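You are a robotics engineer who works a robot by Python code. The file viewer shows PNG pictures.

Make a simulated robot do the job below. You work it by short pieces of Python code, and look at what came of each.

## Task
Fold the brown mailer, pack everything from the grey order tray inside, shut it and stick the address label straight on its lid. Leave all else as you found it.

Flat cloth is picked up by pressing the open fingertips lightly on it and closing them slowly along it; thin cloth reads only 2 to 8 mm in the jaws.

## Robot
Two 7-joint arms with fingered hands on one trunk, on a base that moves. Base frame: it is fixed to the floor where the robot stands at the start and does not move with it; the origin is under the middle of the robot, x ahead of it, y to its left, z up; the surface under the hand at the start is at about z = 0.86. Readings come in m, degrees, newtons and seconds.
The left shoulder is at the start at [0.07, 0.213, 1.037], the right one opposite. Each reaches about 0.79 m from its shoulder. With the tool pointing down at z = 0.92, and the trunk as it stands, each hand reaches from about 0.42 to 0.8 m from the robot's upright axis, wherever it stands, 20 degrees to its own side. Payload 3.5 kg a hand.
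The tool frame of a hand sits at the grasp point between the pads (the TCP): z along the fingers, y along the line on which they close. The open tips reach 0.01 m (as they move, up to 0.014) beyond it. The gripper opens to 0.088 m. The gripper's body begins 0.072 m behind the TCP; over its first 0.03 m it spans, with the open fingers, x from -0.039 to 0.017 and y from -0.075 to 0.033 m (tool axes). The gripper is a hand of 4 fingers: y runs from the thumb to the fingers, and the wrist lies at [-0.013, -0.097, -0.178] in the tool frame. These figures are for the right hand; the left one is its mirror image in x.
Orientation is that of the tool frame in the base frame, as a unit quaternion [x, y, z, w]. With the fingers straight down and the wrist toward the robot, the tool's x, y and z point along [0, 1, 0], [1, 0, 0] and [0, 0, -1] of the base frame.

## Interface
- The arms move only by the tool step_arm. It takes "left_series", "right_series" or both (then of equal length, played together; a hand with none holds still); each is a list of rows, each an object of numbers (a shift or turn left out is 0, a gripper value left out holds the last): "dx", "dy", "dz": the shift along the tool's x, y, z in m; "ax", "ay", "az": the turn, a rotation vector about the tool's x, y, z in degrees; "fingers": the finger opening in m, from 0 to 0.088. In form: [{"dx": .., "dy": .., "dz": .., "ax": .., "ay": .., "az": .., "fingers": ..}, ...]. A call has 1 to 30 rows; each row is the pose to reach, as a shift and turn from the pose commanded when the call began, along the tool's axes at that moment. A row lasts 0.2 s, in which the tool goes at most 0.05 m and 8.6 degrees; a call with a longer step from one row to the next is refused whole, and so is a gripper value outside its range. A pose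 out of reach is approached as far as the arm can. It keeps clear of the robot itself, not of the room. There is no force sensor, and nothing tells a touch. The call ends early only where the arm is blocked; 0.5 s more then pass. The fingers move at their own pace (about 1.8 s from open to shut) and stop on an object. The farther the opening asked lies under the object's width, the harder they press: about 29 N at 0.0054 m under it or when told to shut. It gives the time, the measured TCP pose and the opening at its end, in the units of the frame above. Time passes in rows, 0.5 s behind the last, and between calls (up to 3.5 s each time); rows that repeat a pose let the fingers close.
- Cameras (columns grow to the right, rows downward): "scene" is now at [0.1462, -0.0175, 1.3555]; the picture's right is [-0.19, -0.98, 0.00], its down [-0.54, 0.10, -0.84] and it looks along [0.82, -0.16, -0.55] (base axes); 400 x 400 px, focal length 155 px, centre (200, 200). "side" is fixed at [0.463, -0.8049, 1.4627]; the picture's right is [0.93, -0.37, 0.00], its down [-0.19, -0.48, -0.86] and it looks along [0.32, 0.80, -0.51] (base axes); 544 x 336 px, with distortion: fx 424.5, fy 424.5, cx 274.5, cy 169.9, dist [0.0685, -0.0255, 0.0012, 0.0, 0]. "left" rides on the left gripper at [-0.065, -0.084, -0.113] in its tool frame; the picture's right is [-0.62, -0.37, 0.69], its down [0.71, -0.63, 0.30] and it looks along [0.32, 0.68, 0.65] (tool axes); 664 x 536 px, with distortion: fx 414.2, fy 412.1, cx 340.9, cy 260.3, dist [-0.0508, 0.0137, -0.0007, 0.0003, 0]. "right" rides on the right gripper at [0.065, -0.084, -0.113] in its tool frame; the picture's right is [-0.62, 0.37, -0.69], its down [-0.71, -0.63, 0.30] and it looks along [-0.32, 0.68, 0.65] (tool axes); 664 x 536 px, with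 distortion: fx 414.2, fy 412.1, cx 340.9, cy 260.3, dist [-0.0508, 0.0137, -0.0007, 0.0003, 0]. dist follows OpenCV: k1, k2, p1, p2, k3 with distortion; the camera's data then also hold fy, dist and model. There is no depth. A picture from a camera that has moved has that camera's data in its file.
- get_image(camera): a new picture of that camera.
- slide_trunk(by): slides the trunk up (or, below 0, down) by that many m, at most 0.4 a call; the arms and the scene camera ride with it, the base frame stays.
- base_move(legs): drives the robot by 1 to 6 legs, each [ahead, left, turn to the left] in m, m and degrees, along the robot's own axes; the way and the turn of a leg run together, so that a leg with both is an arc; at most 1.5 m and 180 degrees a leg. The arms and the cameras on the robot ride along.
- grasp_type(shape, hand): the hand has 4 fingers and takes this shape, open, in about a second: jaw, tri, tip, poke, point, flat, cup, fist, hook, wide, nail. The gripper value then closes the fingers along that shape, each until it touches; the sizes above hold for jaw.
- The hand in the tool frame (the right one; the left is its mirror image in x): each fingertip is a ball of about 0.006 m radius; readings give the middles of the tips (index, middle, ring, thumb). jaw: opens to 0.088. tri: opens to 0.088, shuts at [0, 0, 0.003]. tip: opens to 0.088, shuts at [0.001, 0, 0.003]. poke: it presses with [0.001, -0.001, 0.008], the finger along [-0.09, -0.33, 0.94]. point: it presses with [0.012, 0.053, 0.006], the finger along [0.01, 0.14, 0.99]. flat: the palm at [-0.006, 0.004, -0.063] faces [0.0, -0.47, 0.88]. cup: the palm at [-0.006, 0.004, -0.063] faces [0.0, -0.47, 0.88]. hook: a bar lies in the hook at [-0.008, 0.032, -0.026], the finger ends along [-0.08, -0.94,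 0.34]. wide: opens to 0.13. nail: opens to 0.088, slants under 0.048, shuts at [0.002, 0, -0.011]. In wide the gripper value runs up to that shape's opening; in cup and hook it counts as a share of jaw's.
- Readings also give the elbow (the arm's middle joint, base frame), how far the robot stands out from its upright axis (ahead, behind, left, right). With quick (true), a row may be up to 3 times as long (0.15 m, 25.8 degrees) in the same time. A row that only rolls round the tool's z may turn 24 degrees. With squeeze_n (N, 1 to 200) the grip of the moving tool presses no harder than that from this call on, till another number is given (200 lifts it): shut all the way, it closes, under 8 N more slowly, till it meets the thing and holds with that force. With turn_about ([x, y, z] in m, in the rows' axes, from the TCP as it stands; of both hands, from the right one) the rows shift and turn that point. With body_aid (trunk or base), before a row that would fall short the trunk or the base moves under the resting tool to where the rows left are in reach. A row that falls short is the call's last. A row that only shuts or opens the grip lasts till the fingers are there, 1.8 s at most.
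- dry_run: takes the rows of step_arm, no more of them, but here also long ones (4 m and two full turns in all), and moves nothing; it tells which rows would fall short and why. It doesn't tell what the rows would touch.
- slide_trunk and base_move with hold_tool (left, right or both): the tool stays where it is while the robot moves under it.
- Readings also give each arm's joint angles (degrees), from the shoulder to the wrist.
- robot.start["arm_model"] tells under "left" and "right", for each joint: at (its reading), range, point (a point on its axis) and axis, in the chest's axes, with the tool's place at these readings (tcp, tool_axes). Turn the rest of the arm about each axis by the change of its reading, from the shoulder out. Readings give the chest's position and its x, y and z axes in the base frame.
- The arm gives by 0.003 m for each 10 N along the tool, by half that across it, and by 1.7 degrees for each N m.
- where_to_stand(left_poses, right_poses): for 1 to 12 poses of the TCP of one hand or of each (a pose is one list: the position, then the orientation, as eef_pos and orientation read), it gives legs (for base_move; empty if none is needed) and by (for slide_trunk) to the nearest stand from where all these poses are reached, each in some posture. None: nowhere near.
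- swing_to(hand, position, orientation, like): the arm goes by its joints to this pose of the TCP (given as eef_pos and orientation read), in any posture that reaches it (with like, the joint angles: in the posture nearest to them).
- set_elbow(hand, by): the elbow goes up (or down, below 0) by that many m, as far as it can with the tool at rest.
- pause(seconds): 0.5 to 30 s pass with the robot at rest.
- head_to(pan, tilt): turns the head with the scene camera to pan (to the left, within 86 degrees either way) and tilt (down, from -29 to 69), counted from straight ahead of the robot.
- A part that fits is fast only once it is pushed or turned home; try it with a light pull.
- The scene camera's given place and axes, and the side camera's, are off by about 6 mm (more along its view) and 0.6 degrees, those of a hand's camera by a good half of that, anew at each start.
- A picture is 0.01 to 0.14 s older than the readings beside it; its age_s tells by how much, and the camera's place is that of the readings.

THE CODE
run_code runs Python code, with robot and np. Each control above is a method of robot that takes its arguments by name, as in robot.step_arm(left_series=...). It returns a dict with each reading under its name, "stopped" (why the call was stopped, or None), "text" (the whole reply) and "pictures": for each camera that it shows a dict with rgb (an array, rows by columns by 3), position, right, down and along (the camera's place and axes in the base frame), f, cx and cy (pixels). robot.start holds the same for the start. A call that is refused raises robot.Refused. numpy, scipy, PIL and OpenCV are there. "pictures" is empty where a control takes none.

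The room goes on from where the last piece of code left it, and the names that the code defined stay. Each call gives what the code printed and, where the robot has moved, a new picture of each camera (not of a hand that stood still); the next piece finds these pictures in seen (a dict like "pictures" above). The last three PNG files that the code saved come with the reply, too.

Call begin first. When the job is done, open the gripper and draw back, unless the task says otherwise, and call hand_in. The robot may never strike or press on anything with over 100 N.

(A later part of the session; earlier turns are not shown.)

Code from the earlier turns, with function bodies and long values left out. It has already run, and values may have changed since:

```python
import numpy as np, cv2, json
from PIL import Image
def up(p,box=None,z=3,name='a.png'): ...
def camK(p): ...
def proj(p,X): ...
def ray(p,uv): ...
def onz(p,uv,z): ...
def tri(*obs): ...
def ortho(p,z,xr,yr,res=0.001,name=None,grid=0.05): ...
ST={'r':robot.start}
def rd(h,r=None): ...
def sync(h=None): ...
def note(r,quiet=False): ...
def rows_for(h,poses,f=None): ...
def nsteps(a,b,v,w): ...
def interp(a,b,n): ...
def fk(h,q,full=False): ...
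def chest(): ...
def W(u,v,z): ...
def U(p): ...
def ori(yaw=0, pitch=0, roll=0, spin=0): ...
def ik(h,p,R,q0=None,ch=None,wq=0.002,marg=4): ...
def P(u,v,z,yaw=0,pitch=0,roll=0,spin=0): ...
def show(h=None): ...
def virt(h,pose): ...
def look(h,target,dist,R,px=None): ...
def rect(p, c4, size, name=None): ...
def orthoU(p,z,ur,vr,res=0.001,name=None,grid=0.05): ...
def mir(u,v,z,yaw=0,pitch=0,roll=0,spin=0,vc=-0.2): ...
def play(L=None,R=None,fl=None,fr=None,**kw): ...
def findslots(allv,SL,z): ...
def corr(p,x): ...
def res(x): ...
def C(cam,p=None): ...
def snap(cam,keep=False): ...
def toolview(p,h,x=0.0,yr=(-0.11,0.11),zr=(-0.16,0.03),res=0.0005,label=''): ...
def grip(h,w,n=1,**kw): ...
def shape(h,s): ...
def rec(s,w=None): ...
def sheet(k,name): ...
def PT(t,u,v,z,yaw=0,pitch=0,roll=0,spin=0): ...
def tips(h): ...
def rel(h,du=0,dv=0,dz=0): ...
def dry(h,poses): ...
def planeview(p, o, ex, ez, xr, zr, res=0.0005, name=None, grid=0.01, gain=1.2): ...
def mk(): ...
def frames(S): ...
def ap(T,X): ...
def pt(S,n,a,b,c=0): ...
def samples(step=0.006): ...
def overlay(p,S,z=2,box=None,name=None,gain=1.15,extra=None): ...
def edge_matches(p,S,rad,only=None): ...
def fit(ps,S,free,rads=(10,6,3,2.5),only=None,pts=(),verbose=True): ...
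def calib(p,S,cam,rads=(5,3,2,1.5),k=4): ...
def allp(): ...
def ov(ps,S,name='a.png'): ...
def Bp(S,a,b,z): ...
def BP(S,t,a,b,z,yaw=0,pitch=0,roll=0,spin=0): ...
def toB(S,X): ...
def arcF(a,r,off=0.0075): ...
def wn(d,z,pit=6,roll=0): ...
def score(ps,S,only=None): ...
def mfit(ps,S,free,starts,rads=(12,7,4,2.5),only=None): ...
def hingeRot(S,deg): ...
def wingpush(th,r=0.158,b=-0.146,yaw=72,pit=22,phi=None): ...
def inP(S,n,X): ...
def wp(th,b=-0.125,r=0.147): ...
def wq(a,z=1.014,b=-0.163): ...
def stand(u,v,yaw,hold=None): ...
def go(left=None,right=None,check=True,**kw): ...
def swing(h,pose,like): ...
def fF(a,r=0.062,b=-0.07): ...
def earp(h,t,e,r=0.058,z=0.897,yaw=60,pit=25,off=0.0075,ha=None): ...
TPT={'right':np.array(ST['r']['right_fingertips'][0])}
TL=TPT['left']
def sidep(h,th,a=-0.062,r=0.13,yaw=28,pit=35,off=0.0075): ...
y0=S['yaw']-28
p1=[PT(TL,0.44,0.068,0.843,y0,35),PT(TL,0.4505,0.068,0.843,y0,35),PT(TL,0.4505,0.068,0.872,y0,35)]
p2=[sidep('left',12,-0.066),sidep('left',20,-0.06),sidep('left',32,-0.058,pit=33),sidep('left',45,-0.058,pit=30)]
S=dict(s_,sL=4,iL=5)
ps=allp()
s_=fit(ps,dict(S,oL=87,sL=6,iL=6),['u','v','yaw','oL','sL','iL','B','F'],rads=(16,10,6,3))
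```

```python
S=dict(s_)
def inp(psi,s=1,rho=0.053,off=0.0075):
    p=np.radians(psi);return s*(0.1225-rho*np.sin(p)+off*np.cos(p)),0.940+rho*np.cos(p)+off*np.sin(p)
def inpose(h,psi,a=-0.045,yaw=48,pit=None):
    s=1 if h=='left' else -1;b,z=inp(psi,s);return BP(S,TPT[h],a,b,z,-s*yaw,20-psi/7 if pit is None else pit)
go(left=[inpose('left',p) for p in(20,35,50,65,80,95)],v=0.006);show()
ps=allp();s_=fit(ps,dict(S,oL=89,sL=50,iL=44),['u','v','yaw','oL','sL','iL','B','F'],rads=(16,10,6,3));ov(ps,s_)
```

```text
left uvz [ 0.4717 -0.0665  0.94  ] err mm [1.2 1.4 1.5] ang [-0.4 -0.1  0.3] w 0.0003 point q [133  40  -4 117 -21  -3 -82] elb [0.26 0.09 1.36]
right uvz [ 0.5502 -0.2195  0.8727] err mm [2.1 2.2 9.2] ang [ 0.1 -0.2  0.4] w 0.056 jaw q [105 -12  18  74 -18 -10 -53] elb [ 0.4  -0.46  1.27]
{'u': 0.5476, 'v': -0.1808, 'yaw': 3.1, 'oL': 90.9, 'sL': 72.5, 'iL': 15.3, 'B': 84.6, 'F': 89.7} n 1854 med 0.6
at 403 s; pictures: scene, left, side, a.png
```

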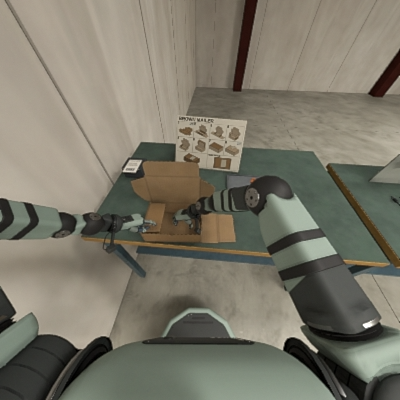

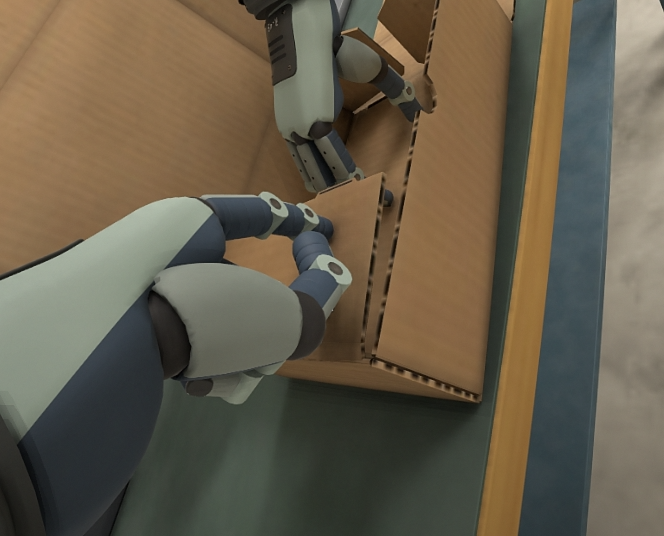

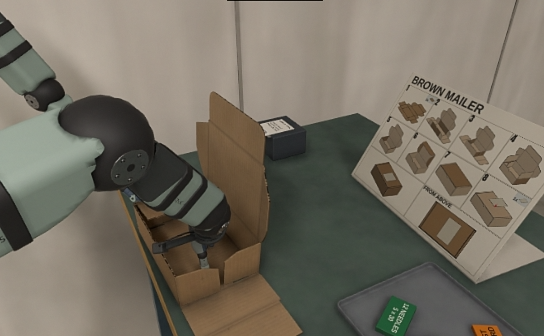

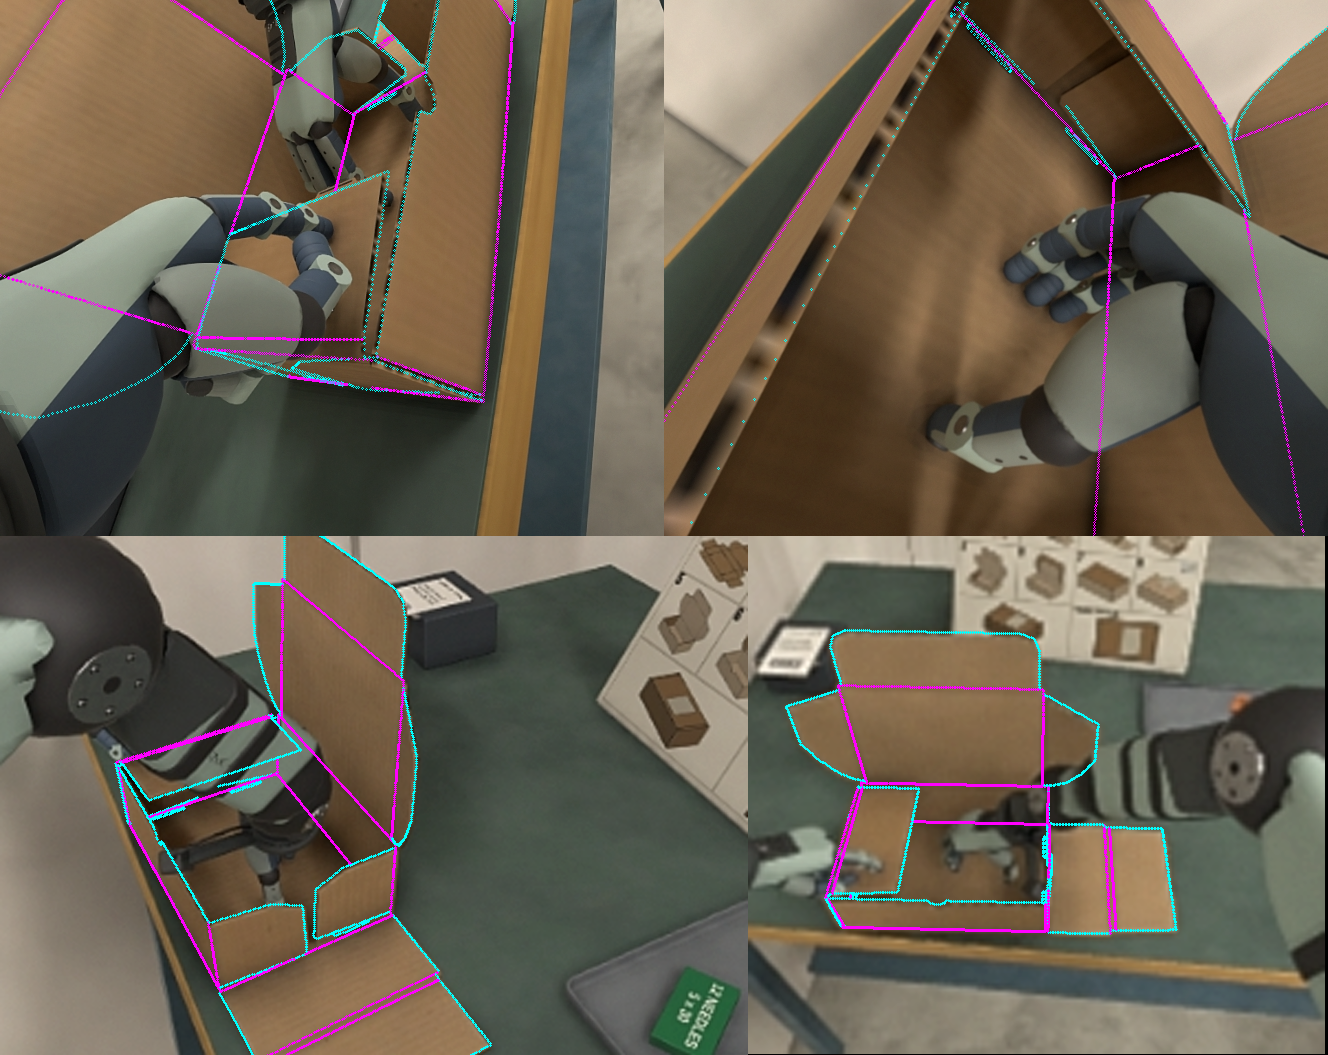

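```python
S=dict(s_)
go(left=[inpose('left',p) for p in(70,45,20)]+[sidep('left',th,-0.05,yaw=45,pit=20) for th in(88,75,62,52)],v=0.012)
go(left=BP(S,TL,-0.04,0.27,0.99,-60,20));shape('left','jaw');grip('left',0.07);show();print(ST['r']['left_fingertips'])
ps=allp();s_=mfit(ps,S,['oL','sL','iL'],[dict(oL=60,sL=25,iL=15),dict(oL=66,sL=35,iL=15)],rads=(16,10,6,3));ov(ps,s_)
```

```text
left uvz [0.4762 0.1378 0.9725] err mm [ 1.5  2.7 -0.8] ang [-0.2  0.1  0.2] w 0.0709 jaw q [120  66   4  68 -38 -59 -85] elb [0.19 0.16 1.26]
right uvz [ 0.5502 -0.2196  0.8726] err mm [2.  2.1 9.1] ang [ 0.1 -0.2  0.4] w 0.0561 jaw q [105 -12  18  74 -18 -10 -53] elb [ 0.4  -0.45  1.27]
[[-0.0055, 0.0429, 0.0031], [0.0086, 0.0401, 0.0025], [0.0232, 0.0422, 0.0002], [0.0002, -0.0419, 0.0028]]
1825 {'oL': 58.8, 'sL': 110.6, 'iL': -63.4}
1903 {'oL': 62.5, 'sL': 43.0, 'iL': 3.8}
at 410 s; pictures: scene, left, side, a.png
```

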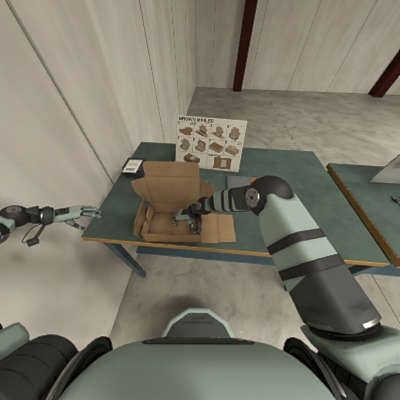

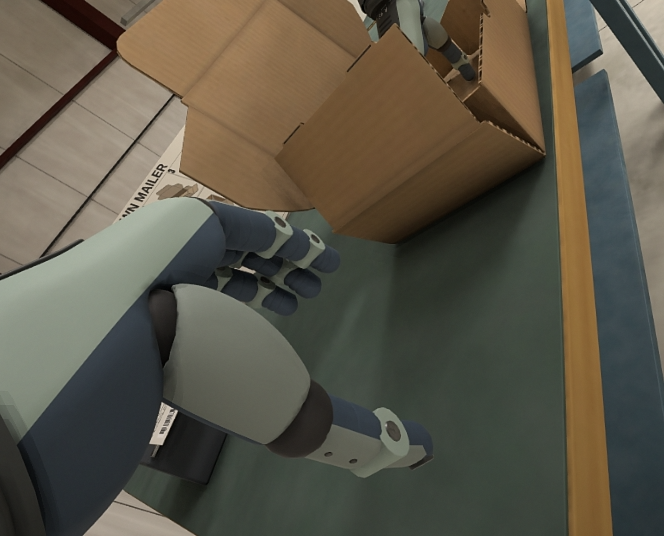

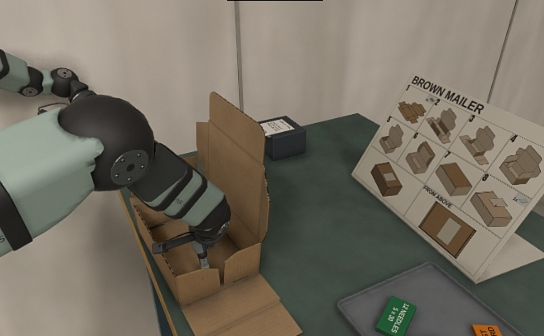

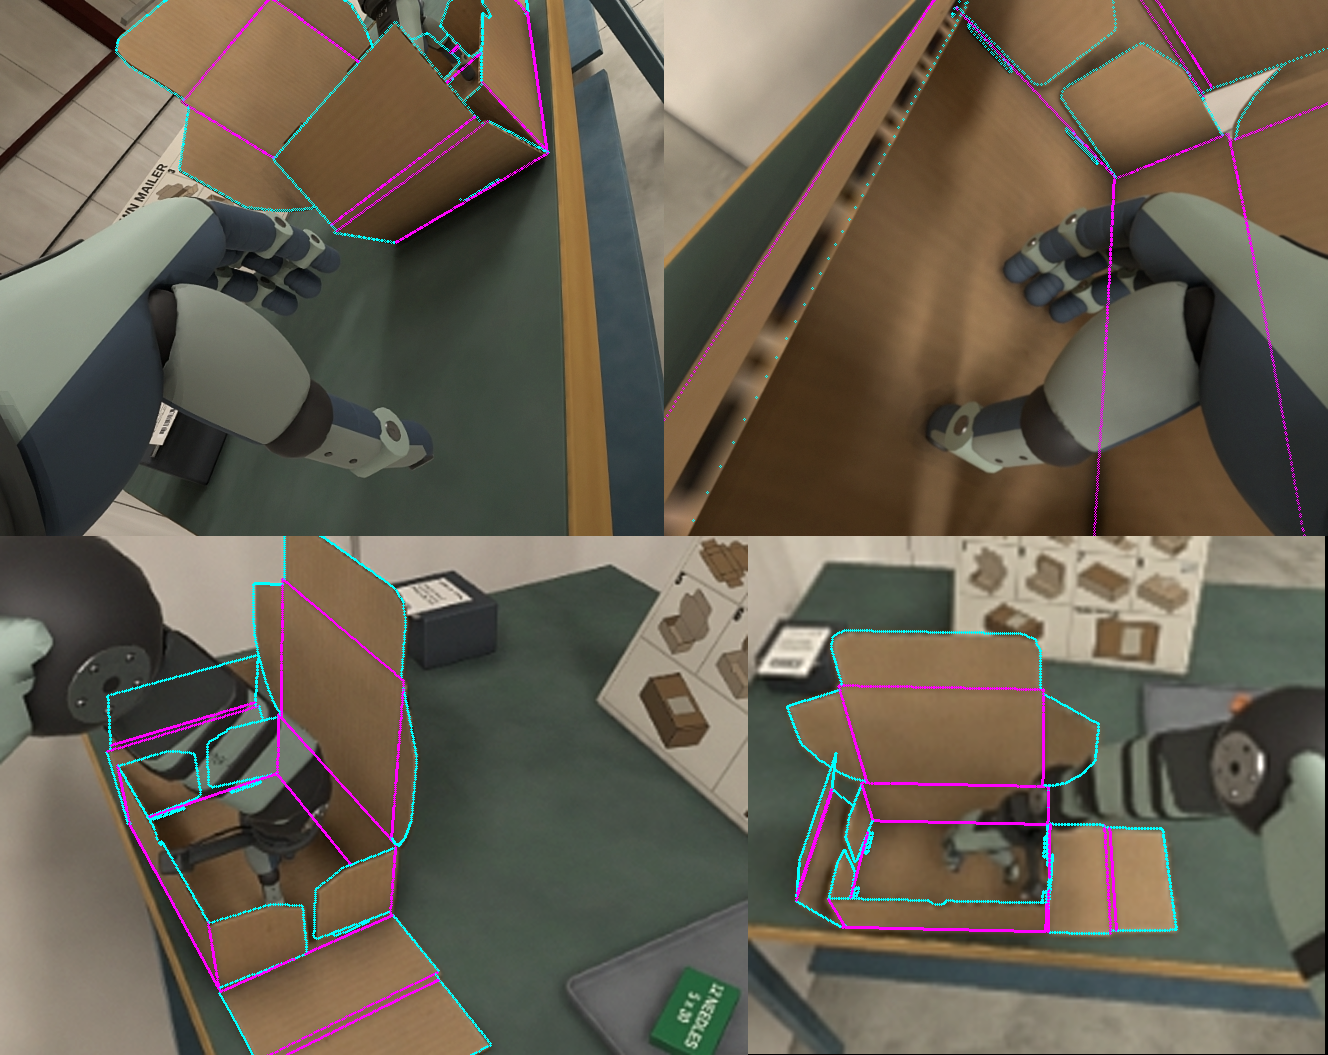

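```python
S=dict(s_)
def roll_pose(h,psi,a=-0.008,yaw=85,db=0.0,rho=0.05,zT=None):
    s=1 if h=='left' else -1;p=np.radians(psi);k=np.clip((psi-60)/90,0,1)
    pb,pz=0.1225-0.005*k,0.940-0.0035*k;off=0.0073
    F=np.array([pb-rho*np.sin(p)+off*np.cos(p),pz+rho*np.cos(p)+off*np.sin(p)])
    if zT is None: zT=np.interp(psi,[50,90,135,160,180],[0.915,0.912,0.899,0.890,0.887])
    T=np.array([0.1315,zT]);d=F-T;w=np.linalg.norm(d)-0.012
    cy=np.sin(np.radians(yaw));pit=np.degrees(np.arctan2(d[1],-d[0]/cy));w=np.hypot(d[1],d[0]/cy)-0.012
    M=(F+T)/2
    return BP(S,[0,0,0.003],a,s*(M[0]+db),M[1],-s*yaw,pit),w,pit
for y0 in(85,70,60):
    seq=[roll_pose('left',50,yaw=y0,db=0.075)]+[roll_pose('left',p,yaw=np.interp(p,[50,135],[y0,86])) for p in(50,70,90,110,135,160,180)]
    print(y0,[(round(w,3),round(p)) for _,w,p in seq]);dry('left',[q[0] for q in seq])
```

```text
85 [(np.float64(0.064), 56), (np.float64(0.064), 56), (np.float64(0.062), 43), (np.float64(0.058), 29), (np.float64(0.053), 19), (np.float64(0.042), 8), (np.float64(0.026), 3), (np.float64(0.009), -1)]
every row is in reach
left fingertips at the last pose, as now bent (base frame): [[0.543, -0.041, 0.886], [0.556, -0.036, 0.886], [0.57, -0.033, 0.889], [0.527, 0.043, 0.888]]
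70 [(np.float64(0.065), 54), (np.float64(0.065), 54), (np.float64(0.063), 42), (np.float64(0.059), 29), (np.float64(0.054), 19), (np.float64(0.042), 8), (np.float64(0.026), 3), (np.float64(0.009), -1)]
every row is in reach
left fingertips at the last pose, as now bent (base frame): [[0.543, -0.041, 0.886], [0.556, -0.036, 0.886], [0.57, -0.033, 0.889], [0.527, 0.043, 0.888]]
60 [(np.float64(0.068), 52), (np.float64(0.068), 52), (np.float64(0.065), 40), (np.float64(0.06), 28), (np.float64(0.054), 19), (np.float64(0.042), 8), (np.float64(0.026), 3), (np.float64(0.009), -1)]
every row is in reach
left fingertips at the last pose, as now bent (base frame): [[0.543, -0.041, 0.886], [0.556, -0.036, 0.886], [0.57, -0.033, 0.889], [0.527, 0.043, 0.888]]
at 410 s; pictures: scene, side
```

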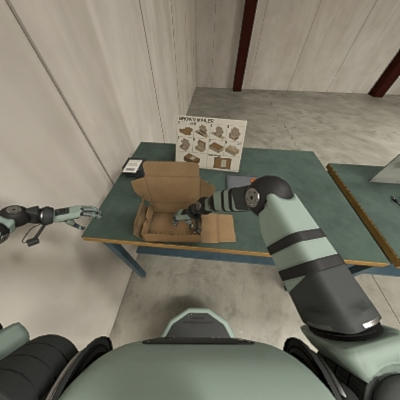

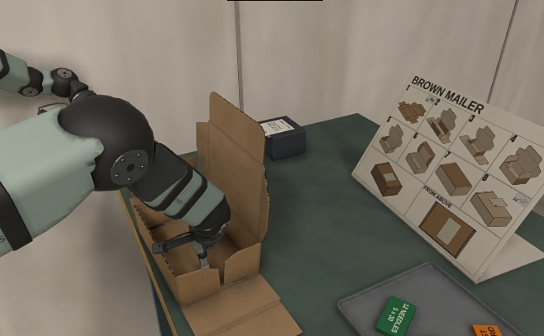

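```python
def ry(p): return np.interp(p,[50,135],[76,87])
q,w,_=roll_pose('left',50,yaw=76,db=0.075)
go(left=q,fl=w,w=4);sync('left');go(left=q);show('left')
go(left=roll_pose('left',50,yaw=76)[0],v=0.006);show('left')
GW={'left':w,'right':0.06}
def roll(h,psis,**kw):
    L=[];F=[]
    for p in psis:
        q,w,_=roll_pose(h,p,yaw=ry(p),**kw)
        if abs(w-GW[h])>=0.0032: GW[h]=w
        L.append(q);F.append(GW[h])
    play(L if h=='left' else None,L if h=='right' else None,fl=F if h=='left' else None,fr=F if h=='right' else None)
roll('left',np.arange(54,111,4));show();print(toB(S,tips('left')))
ps=allp();s_=fit(ps,dict(S,oL=90,sL=75,iL=35),['u','v','yaw','oL','sL','iL','B','F'],rads=(16,10,6,3));ov(ps,s_)
```

```text
left uvz [0.5288 0.0047 0.9486] err mm [ 0.1 -1.4  0.5] ang [-0.4 -0.1 -0.2] w 0.0638 jaw q [ 48  50 103  41 -34 -90 -88] elb [0.24 0.1  1.09]
left uvz [ 0.5329 -0.0698  0.9488] err mm [ 0.1 -0.9  0.7] ang [-0.4 -0.1 -0.1] w 0.0636 jaw q [ 56  53  84  59 -42 -70 -88] elb [0.24 0.11 1.11]
left uvz [ 0.5326 -0.0796  0.9221] err mm [-1.3 -0.1  2.3] ang [ 0.   0.1 -0.2] w 0.0507 jaw q [ 101   45   31   76  -18  -51 -102] elb [0.29 0.1  1.24]
right uvz [ 0.5501 -0.2194  0.8726] err mm [2.  2.3 9.1] ang [ 0.1 -0.2  0.4] w 0.0561 jaw q [105 -12  18  74 -18 -10 -53] elb [ 0.4  -0.45  1.27]
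[[-0.0104  0.0713  0.9293]
 [ 0.0027  0.0709  0.9302]
 [ 0.0166  0.077   0.9319]
 [-0.0124  0.1312  0.9092]]
{'u': 0.5476, 'v': -0.1806, 'yaw': 3.0, 'oL': 90.4, 'sL': 85.5, 'iL': 22.7, 'B': 84.9, 'F': 89.2} n 1845 med 0.61
at 420 s; pictures: scene, left, side, a.png
```

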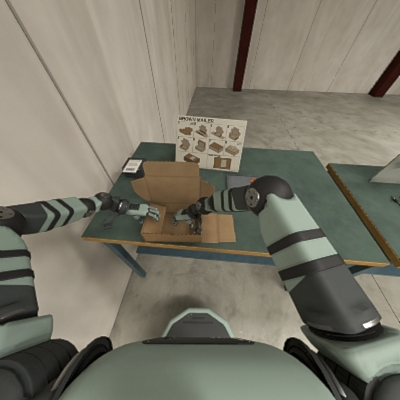

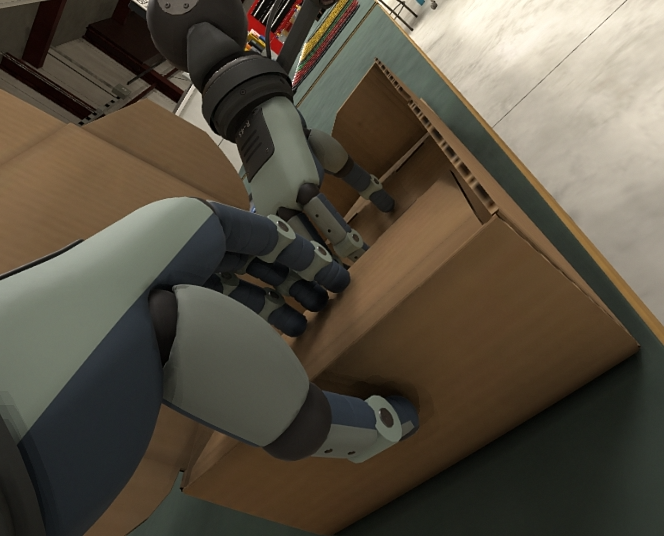

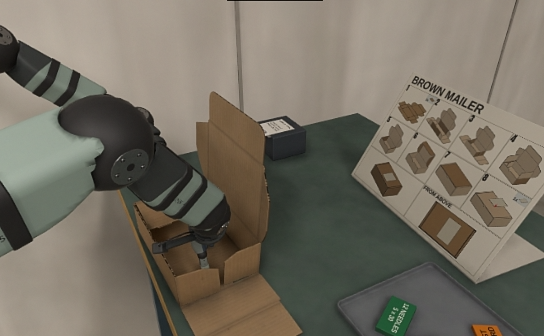

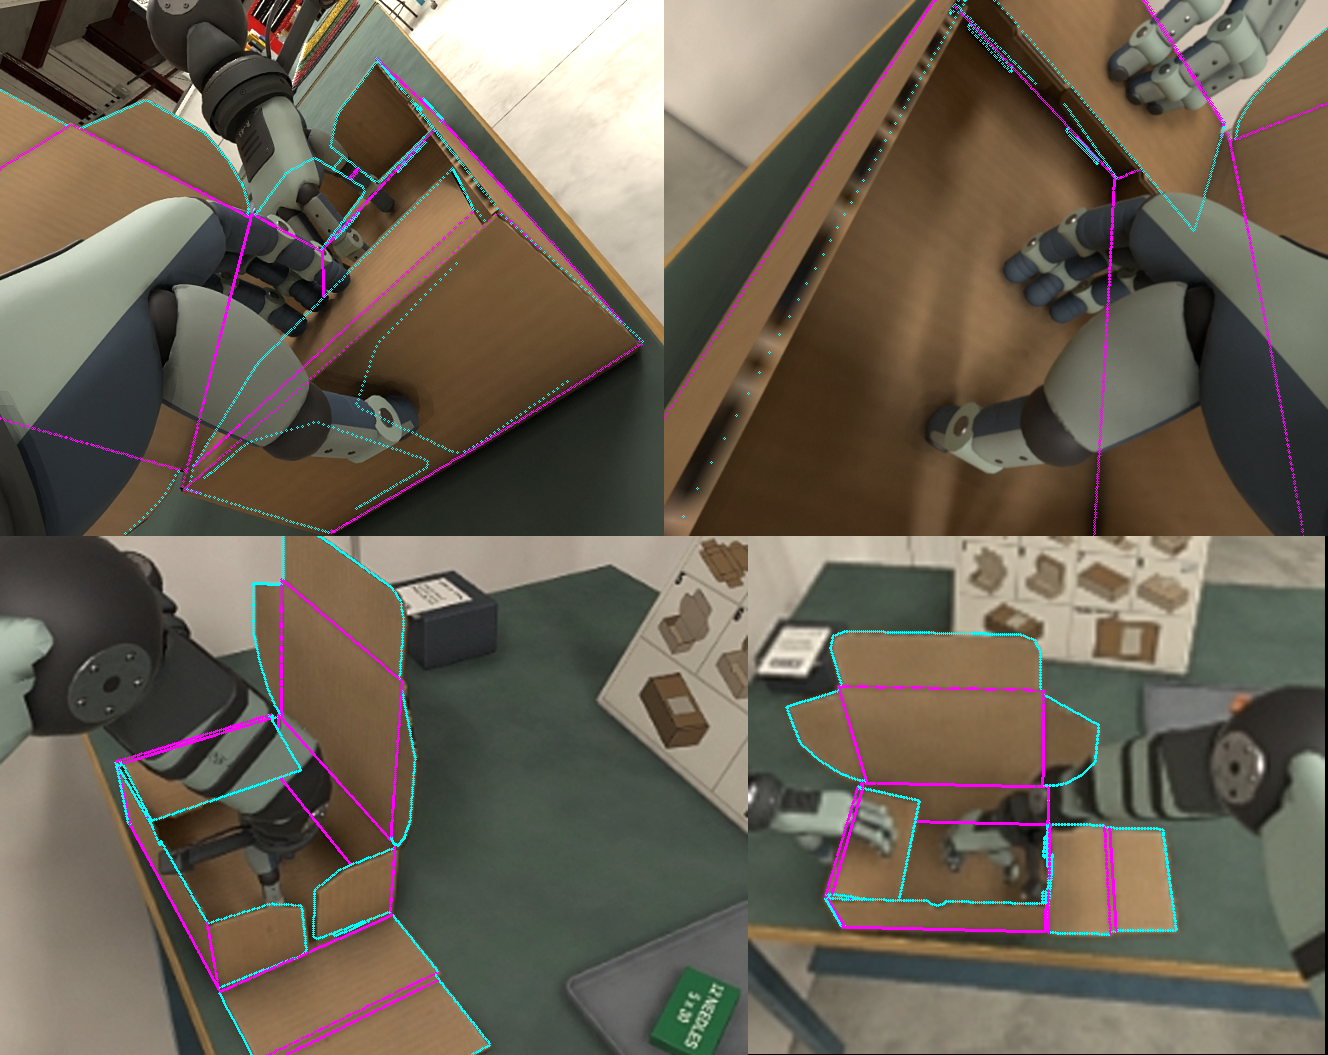

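```python
S=dict(s_)
roll('left',np.arange(114,163,4));show();print(toB(S,tips('left')))
ps=allp();s_=fit(ps,dict(S,oL=90,sL=90,iL=70),['u','v','yaw','oL','iL','B','F'],rads=(16,10,6,3));ov(ps,s_)
up(ps[1],(270,0,560,220),4,'b.png')
```

```text
left uvz [ 0.5343 -0.0662  0.8967] err mm [0.8 1.5 3.3] ang [ 0.2 -0.1 -0.3] w 0.0261 jaw q [ 108   34   20   78  -10  -44 -106] elb [0.32 0.06 1.28]
right uvz [ 0.5501 -0.2193  0.8726] err mm [2.  2.4 9.1] ang [ 0.1 -0.2  0.4] w 0.0562 jaw q [105 -12  18  74 -18 -10 -53] elb [ 0.4  -0.45  1.27]
[[-0.0109  0.0989  0.8948]
 [ 0.0037  0.0979  0.8957]
 [ 0.017   0.0969  0.8975]
 [-0.0071  0.131   0.8955]]
{'u': 0.5469, 'v': -0.1812, 'yaw': 3.1, 'oL': 90.1, 'iL': 70.3, 'B': 85.2, 'F': 90.0} n 1687 med 0.59
at 423 s; pictures: scene, left, side, a.png, b.png
```

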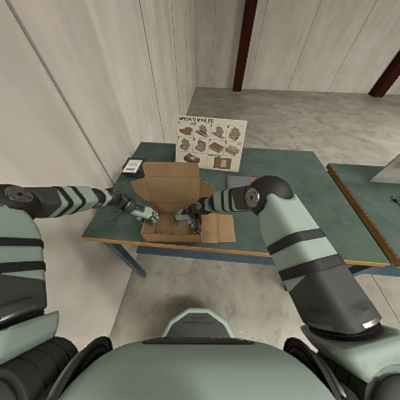

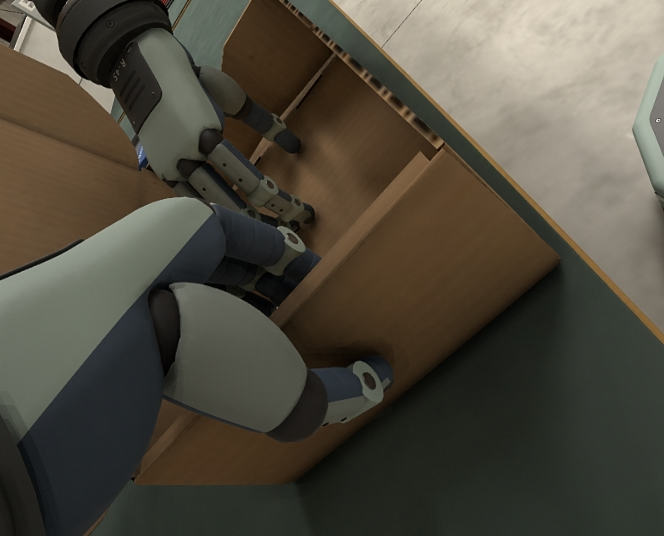

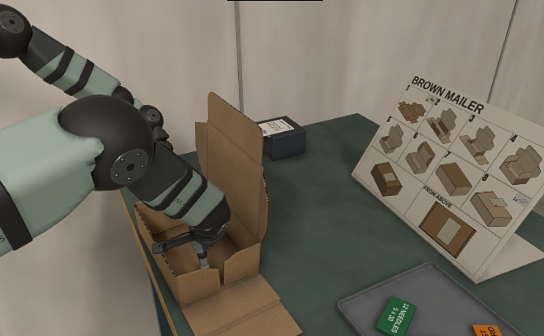

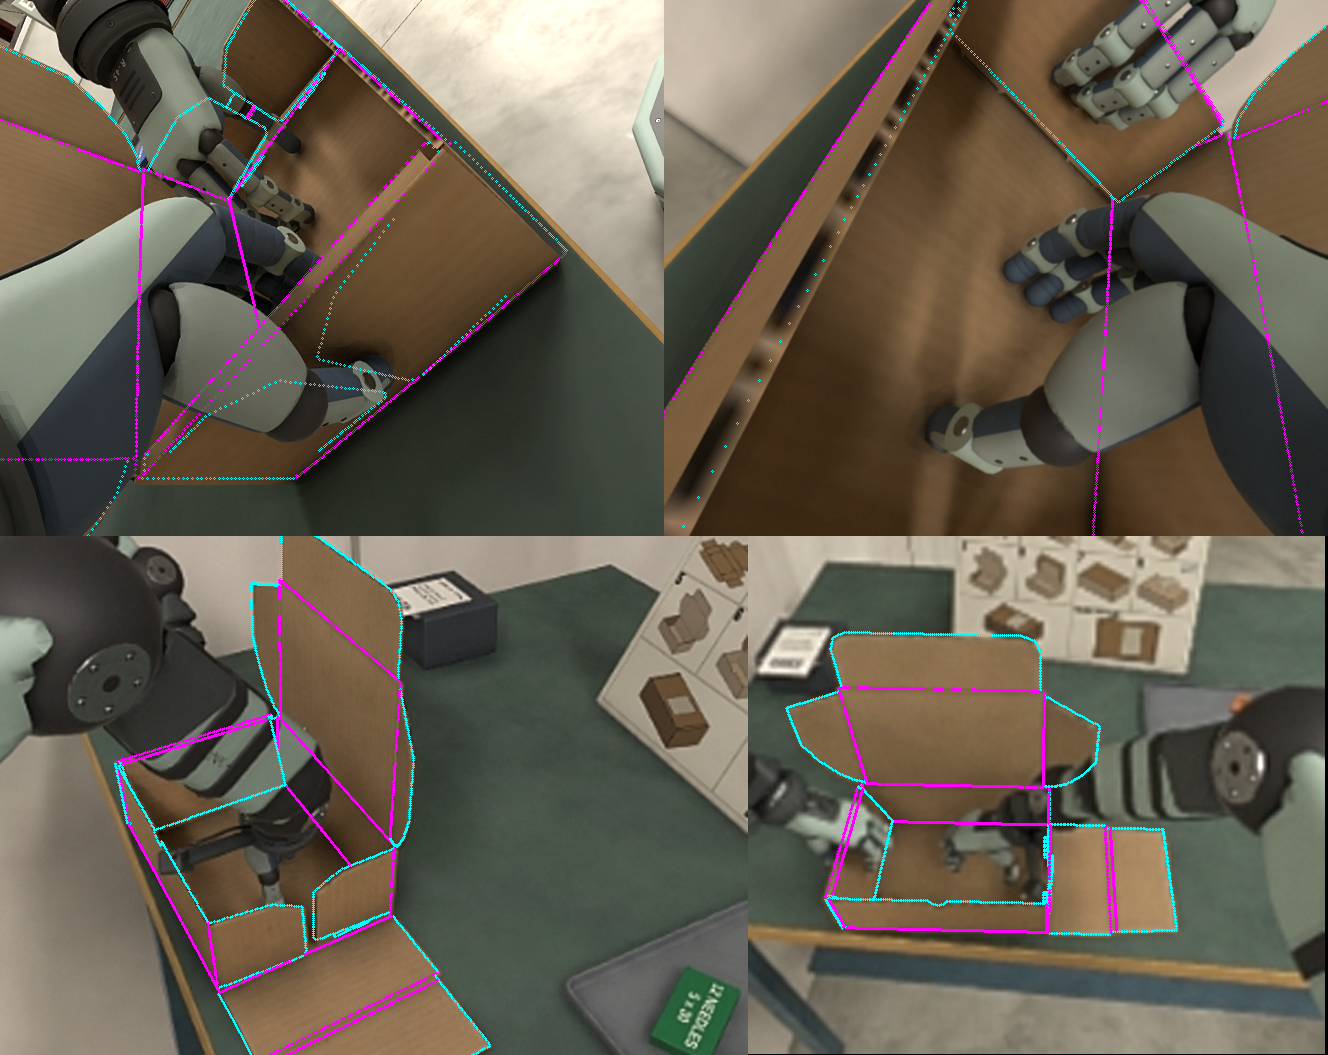

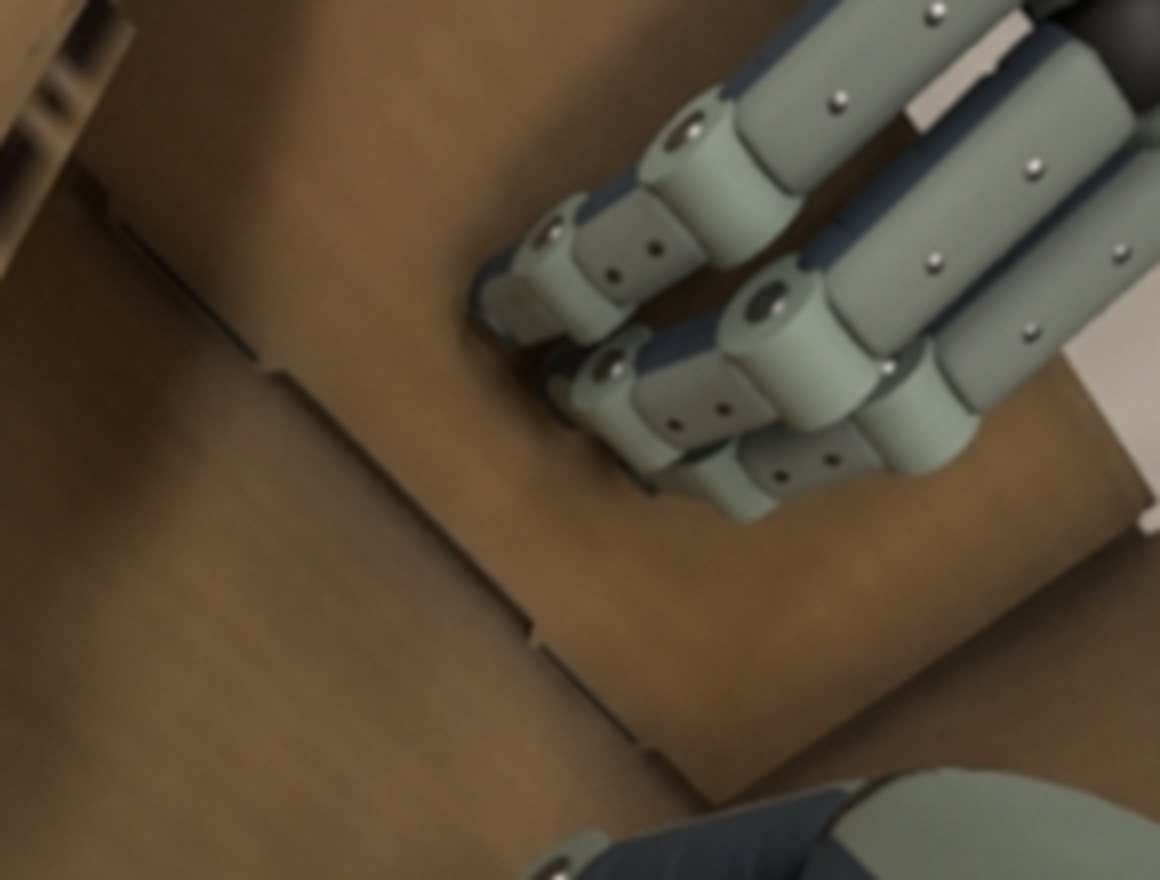

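```python
S=dict(s_)
roll('left',[165,168,171,174,177,180,180]);show('left');print(toB(S,tips('left')))
b1=snap('right')
grip('left',0.0,squeeze_n=22);note(robot.pause(seconds=1));show('left');print(toB(S,tips('left')))
ps=allp();s_=fit(ps,dict(S,oL=90,sL=90,iL=88),['u','v','yaw','oL','iL','B','F'],rads=(10,6,3));ov(ps,s_)
Image.fromarray(np.hstack([cv2.resize(p['rgb'][0:220,270:500],None,fx=3,fy=3,interpolation=cv2.INTER_CUBIC) for p in(b1,ps[1])])).save('b.png')
```

```text
left uvz [ 0.5337 -0.0651  0.8976] err mm [ 1.3 -4.2  7.9] ang [-0.8 -0.5 -0.7] w 0.0204 jaw q [ 110   33   18   79   -8  -43 -106] elb [0.33 0.05 1.28]
[[-0.0111  0.1008  0.894 ]
 [ 0.0034  0.101   0.8947]
 [ 0.0165  0.1017  0.8976]
 [-0.0072  0.1309  0.8949]]
left uvz [ 0.5336 -0.0649  0.8977] err mm [ 1.2 -3.9  8. ] ang [-0.8 -0.5 -0.8] w 0.0197 jaw q [ 110   33   18   79   -8  -43 -106] elb [0.33 0.05 1.28]
[[-0.0112  0.101   0.8941]
 [ 0.0038  0.1015  0.8944]
 [ 0.0164  0.1019  0.8977]
 [-0.0073  0.1311  0.895 ]]
{'u': 0.5478, 'v': -0.1819, 'yaw': 3.0, 'oL': 87.6, 'iL': 74.3, 'B': 85.7, 'F': 88.6} n 1641 med 0.52
at 426 s; pictures: scene, left, side, a.png, b.png
```

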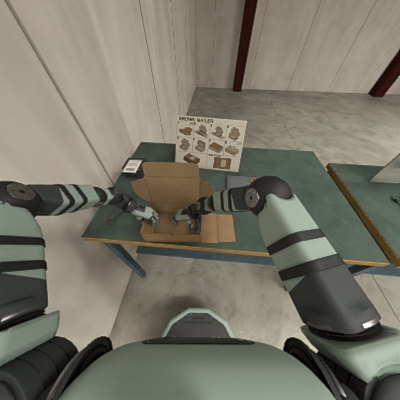

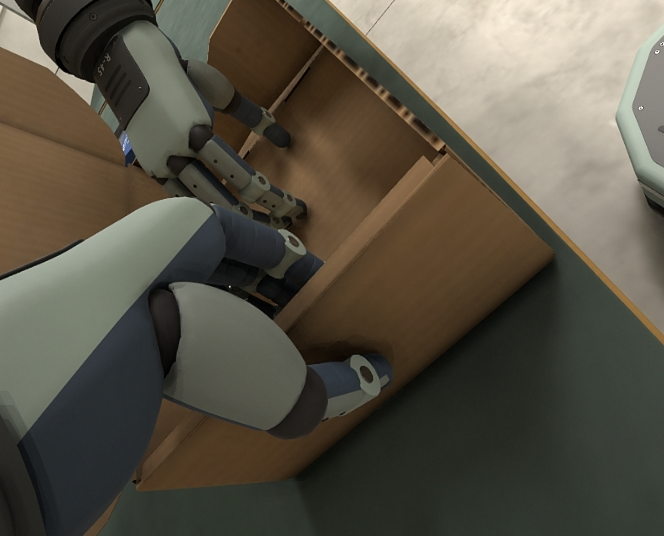

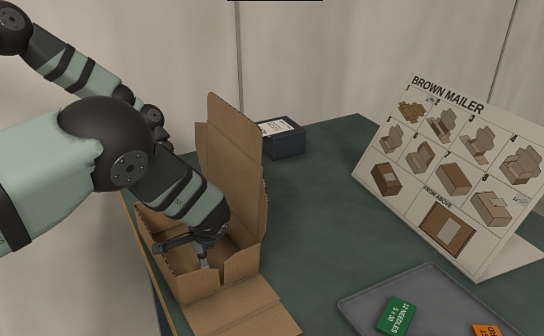

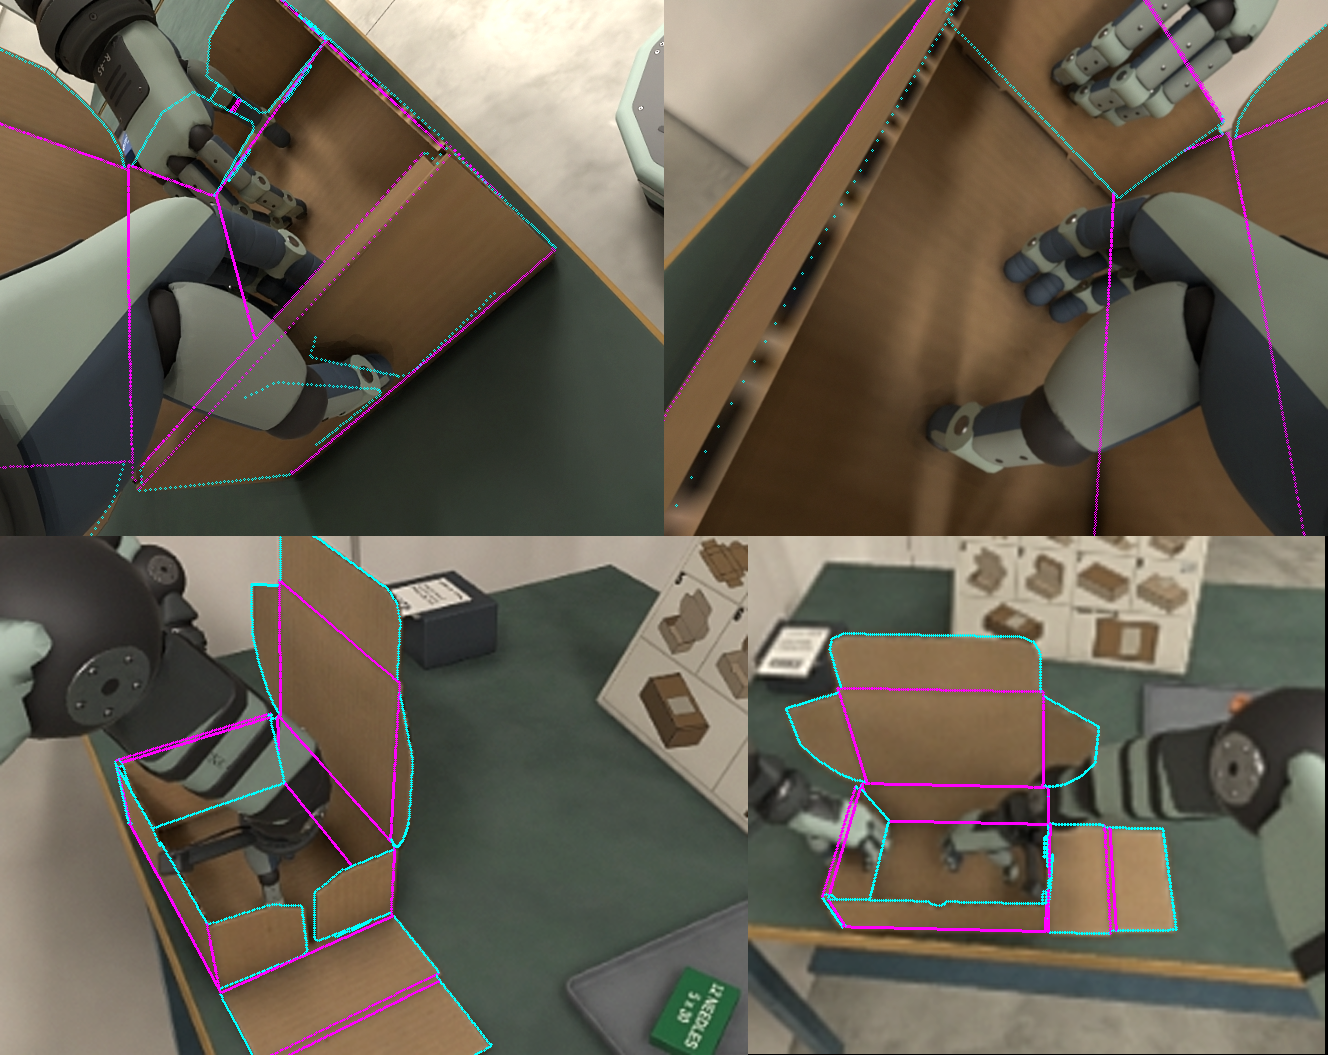

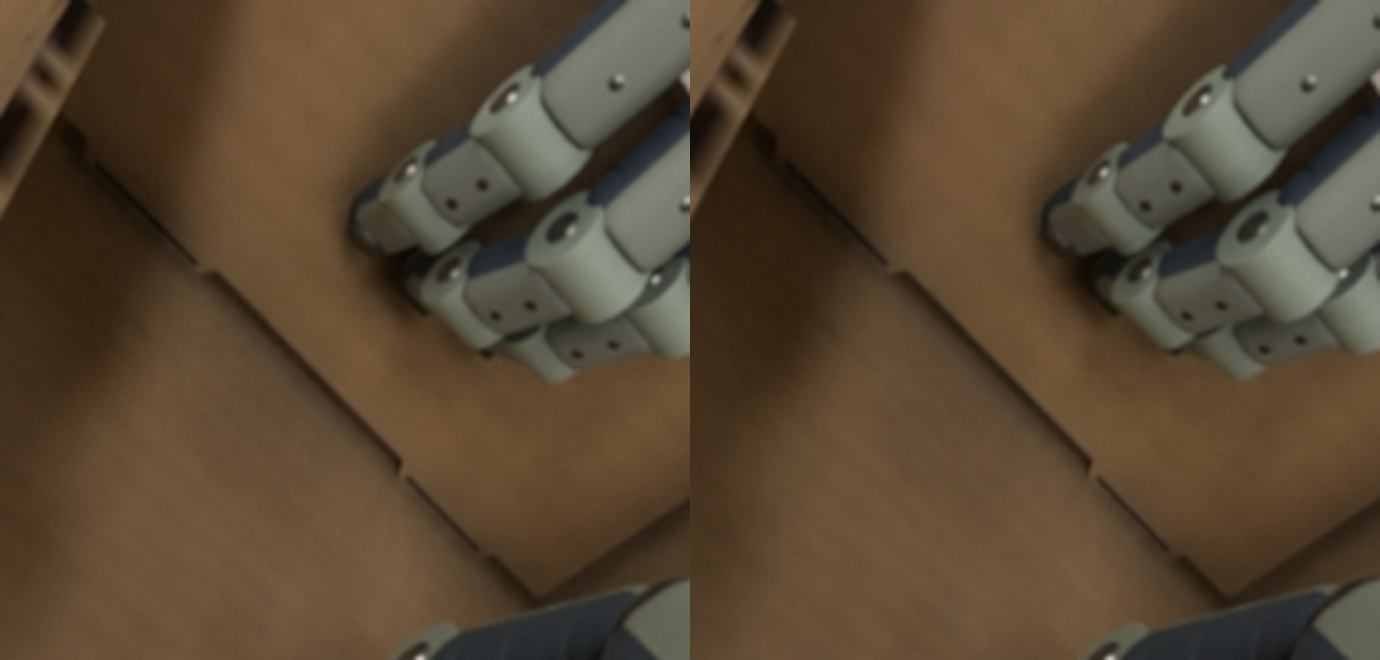

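```python
S=dict(s_)
for dz in(0.004,0.004,0.002):
    go(left=rel('left',dz=dz),v=0.002,check=False);show('left');print(toB(S,tips('left'))[[0,3]].ravel())
ps=allp();s_=fit(ps,S,['u','v','yaw','oL','iL','B','F'],rads=(12,6,3));ov(ps,s_)
Image.fromarray(np.hstack([cv2.resize(p['rgb'][0:220,270:500],None,fx=3,fy=3,interpolation=cv2.INTER_CUBIC) for p in(b1,ps[1])])).save('b.png')
```

```text
left uvz [ 0.5331 -0.0631  0.897 ] err mm [ 0.7 -2.1  3.3] ang [-0.8 -0.1 -0.8] w 0.0189 jaw q [ 110   33   18   79   -8  -43 -106] elb [0.32 0.05 1.29]
[-0.0126  0.1037  0.8934 -0.0088  0.1338  0.8943]
left uvz [ 0.5325 -0.0637  0.8972] err mm [ 0.1 -2.7 -0.5] ang [-0.5 -0.  -0.8] w 0.0186 jaw q [ 110   32   18   80   -8  -43 -106] elb [0.32 0.05 1.29]
[-0.0118  0.1041  0.894  -0.0094  0.1332  0.8946]
left uvz [ 0.5327 -0.0624  0.8977] err mm [ 0.3 -1.4 -2. ] ang [-0.2  0.1 -0.7] w 0.0183 jaw q [ 111   32   18   80   -8  -43 -106] elb [0.33 0.05 1.29]
[-0.0116  0.1054  0.8944 -0.009   0.1331  0.8976]
{'u': 0.5482, 'v': -0.1817, 'yaw': 3.1, 'oL': 88.0, 'iL': 72.4, 'B': 85.9, 'F': 88.2} n 1668 med 0.54
at 428 s; pictures: scene, side, a.png, b.png
```

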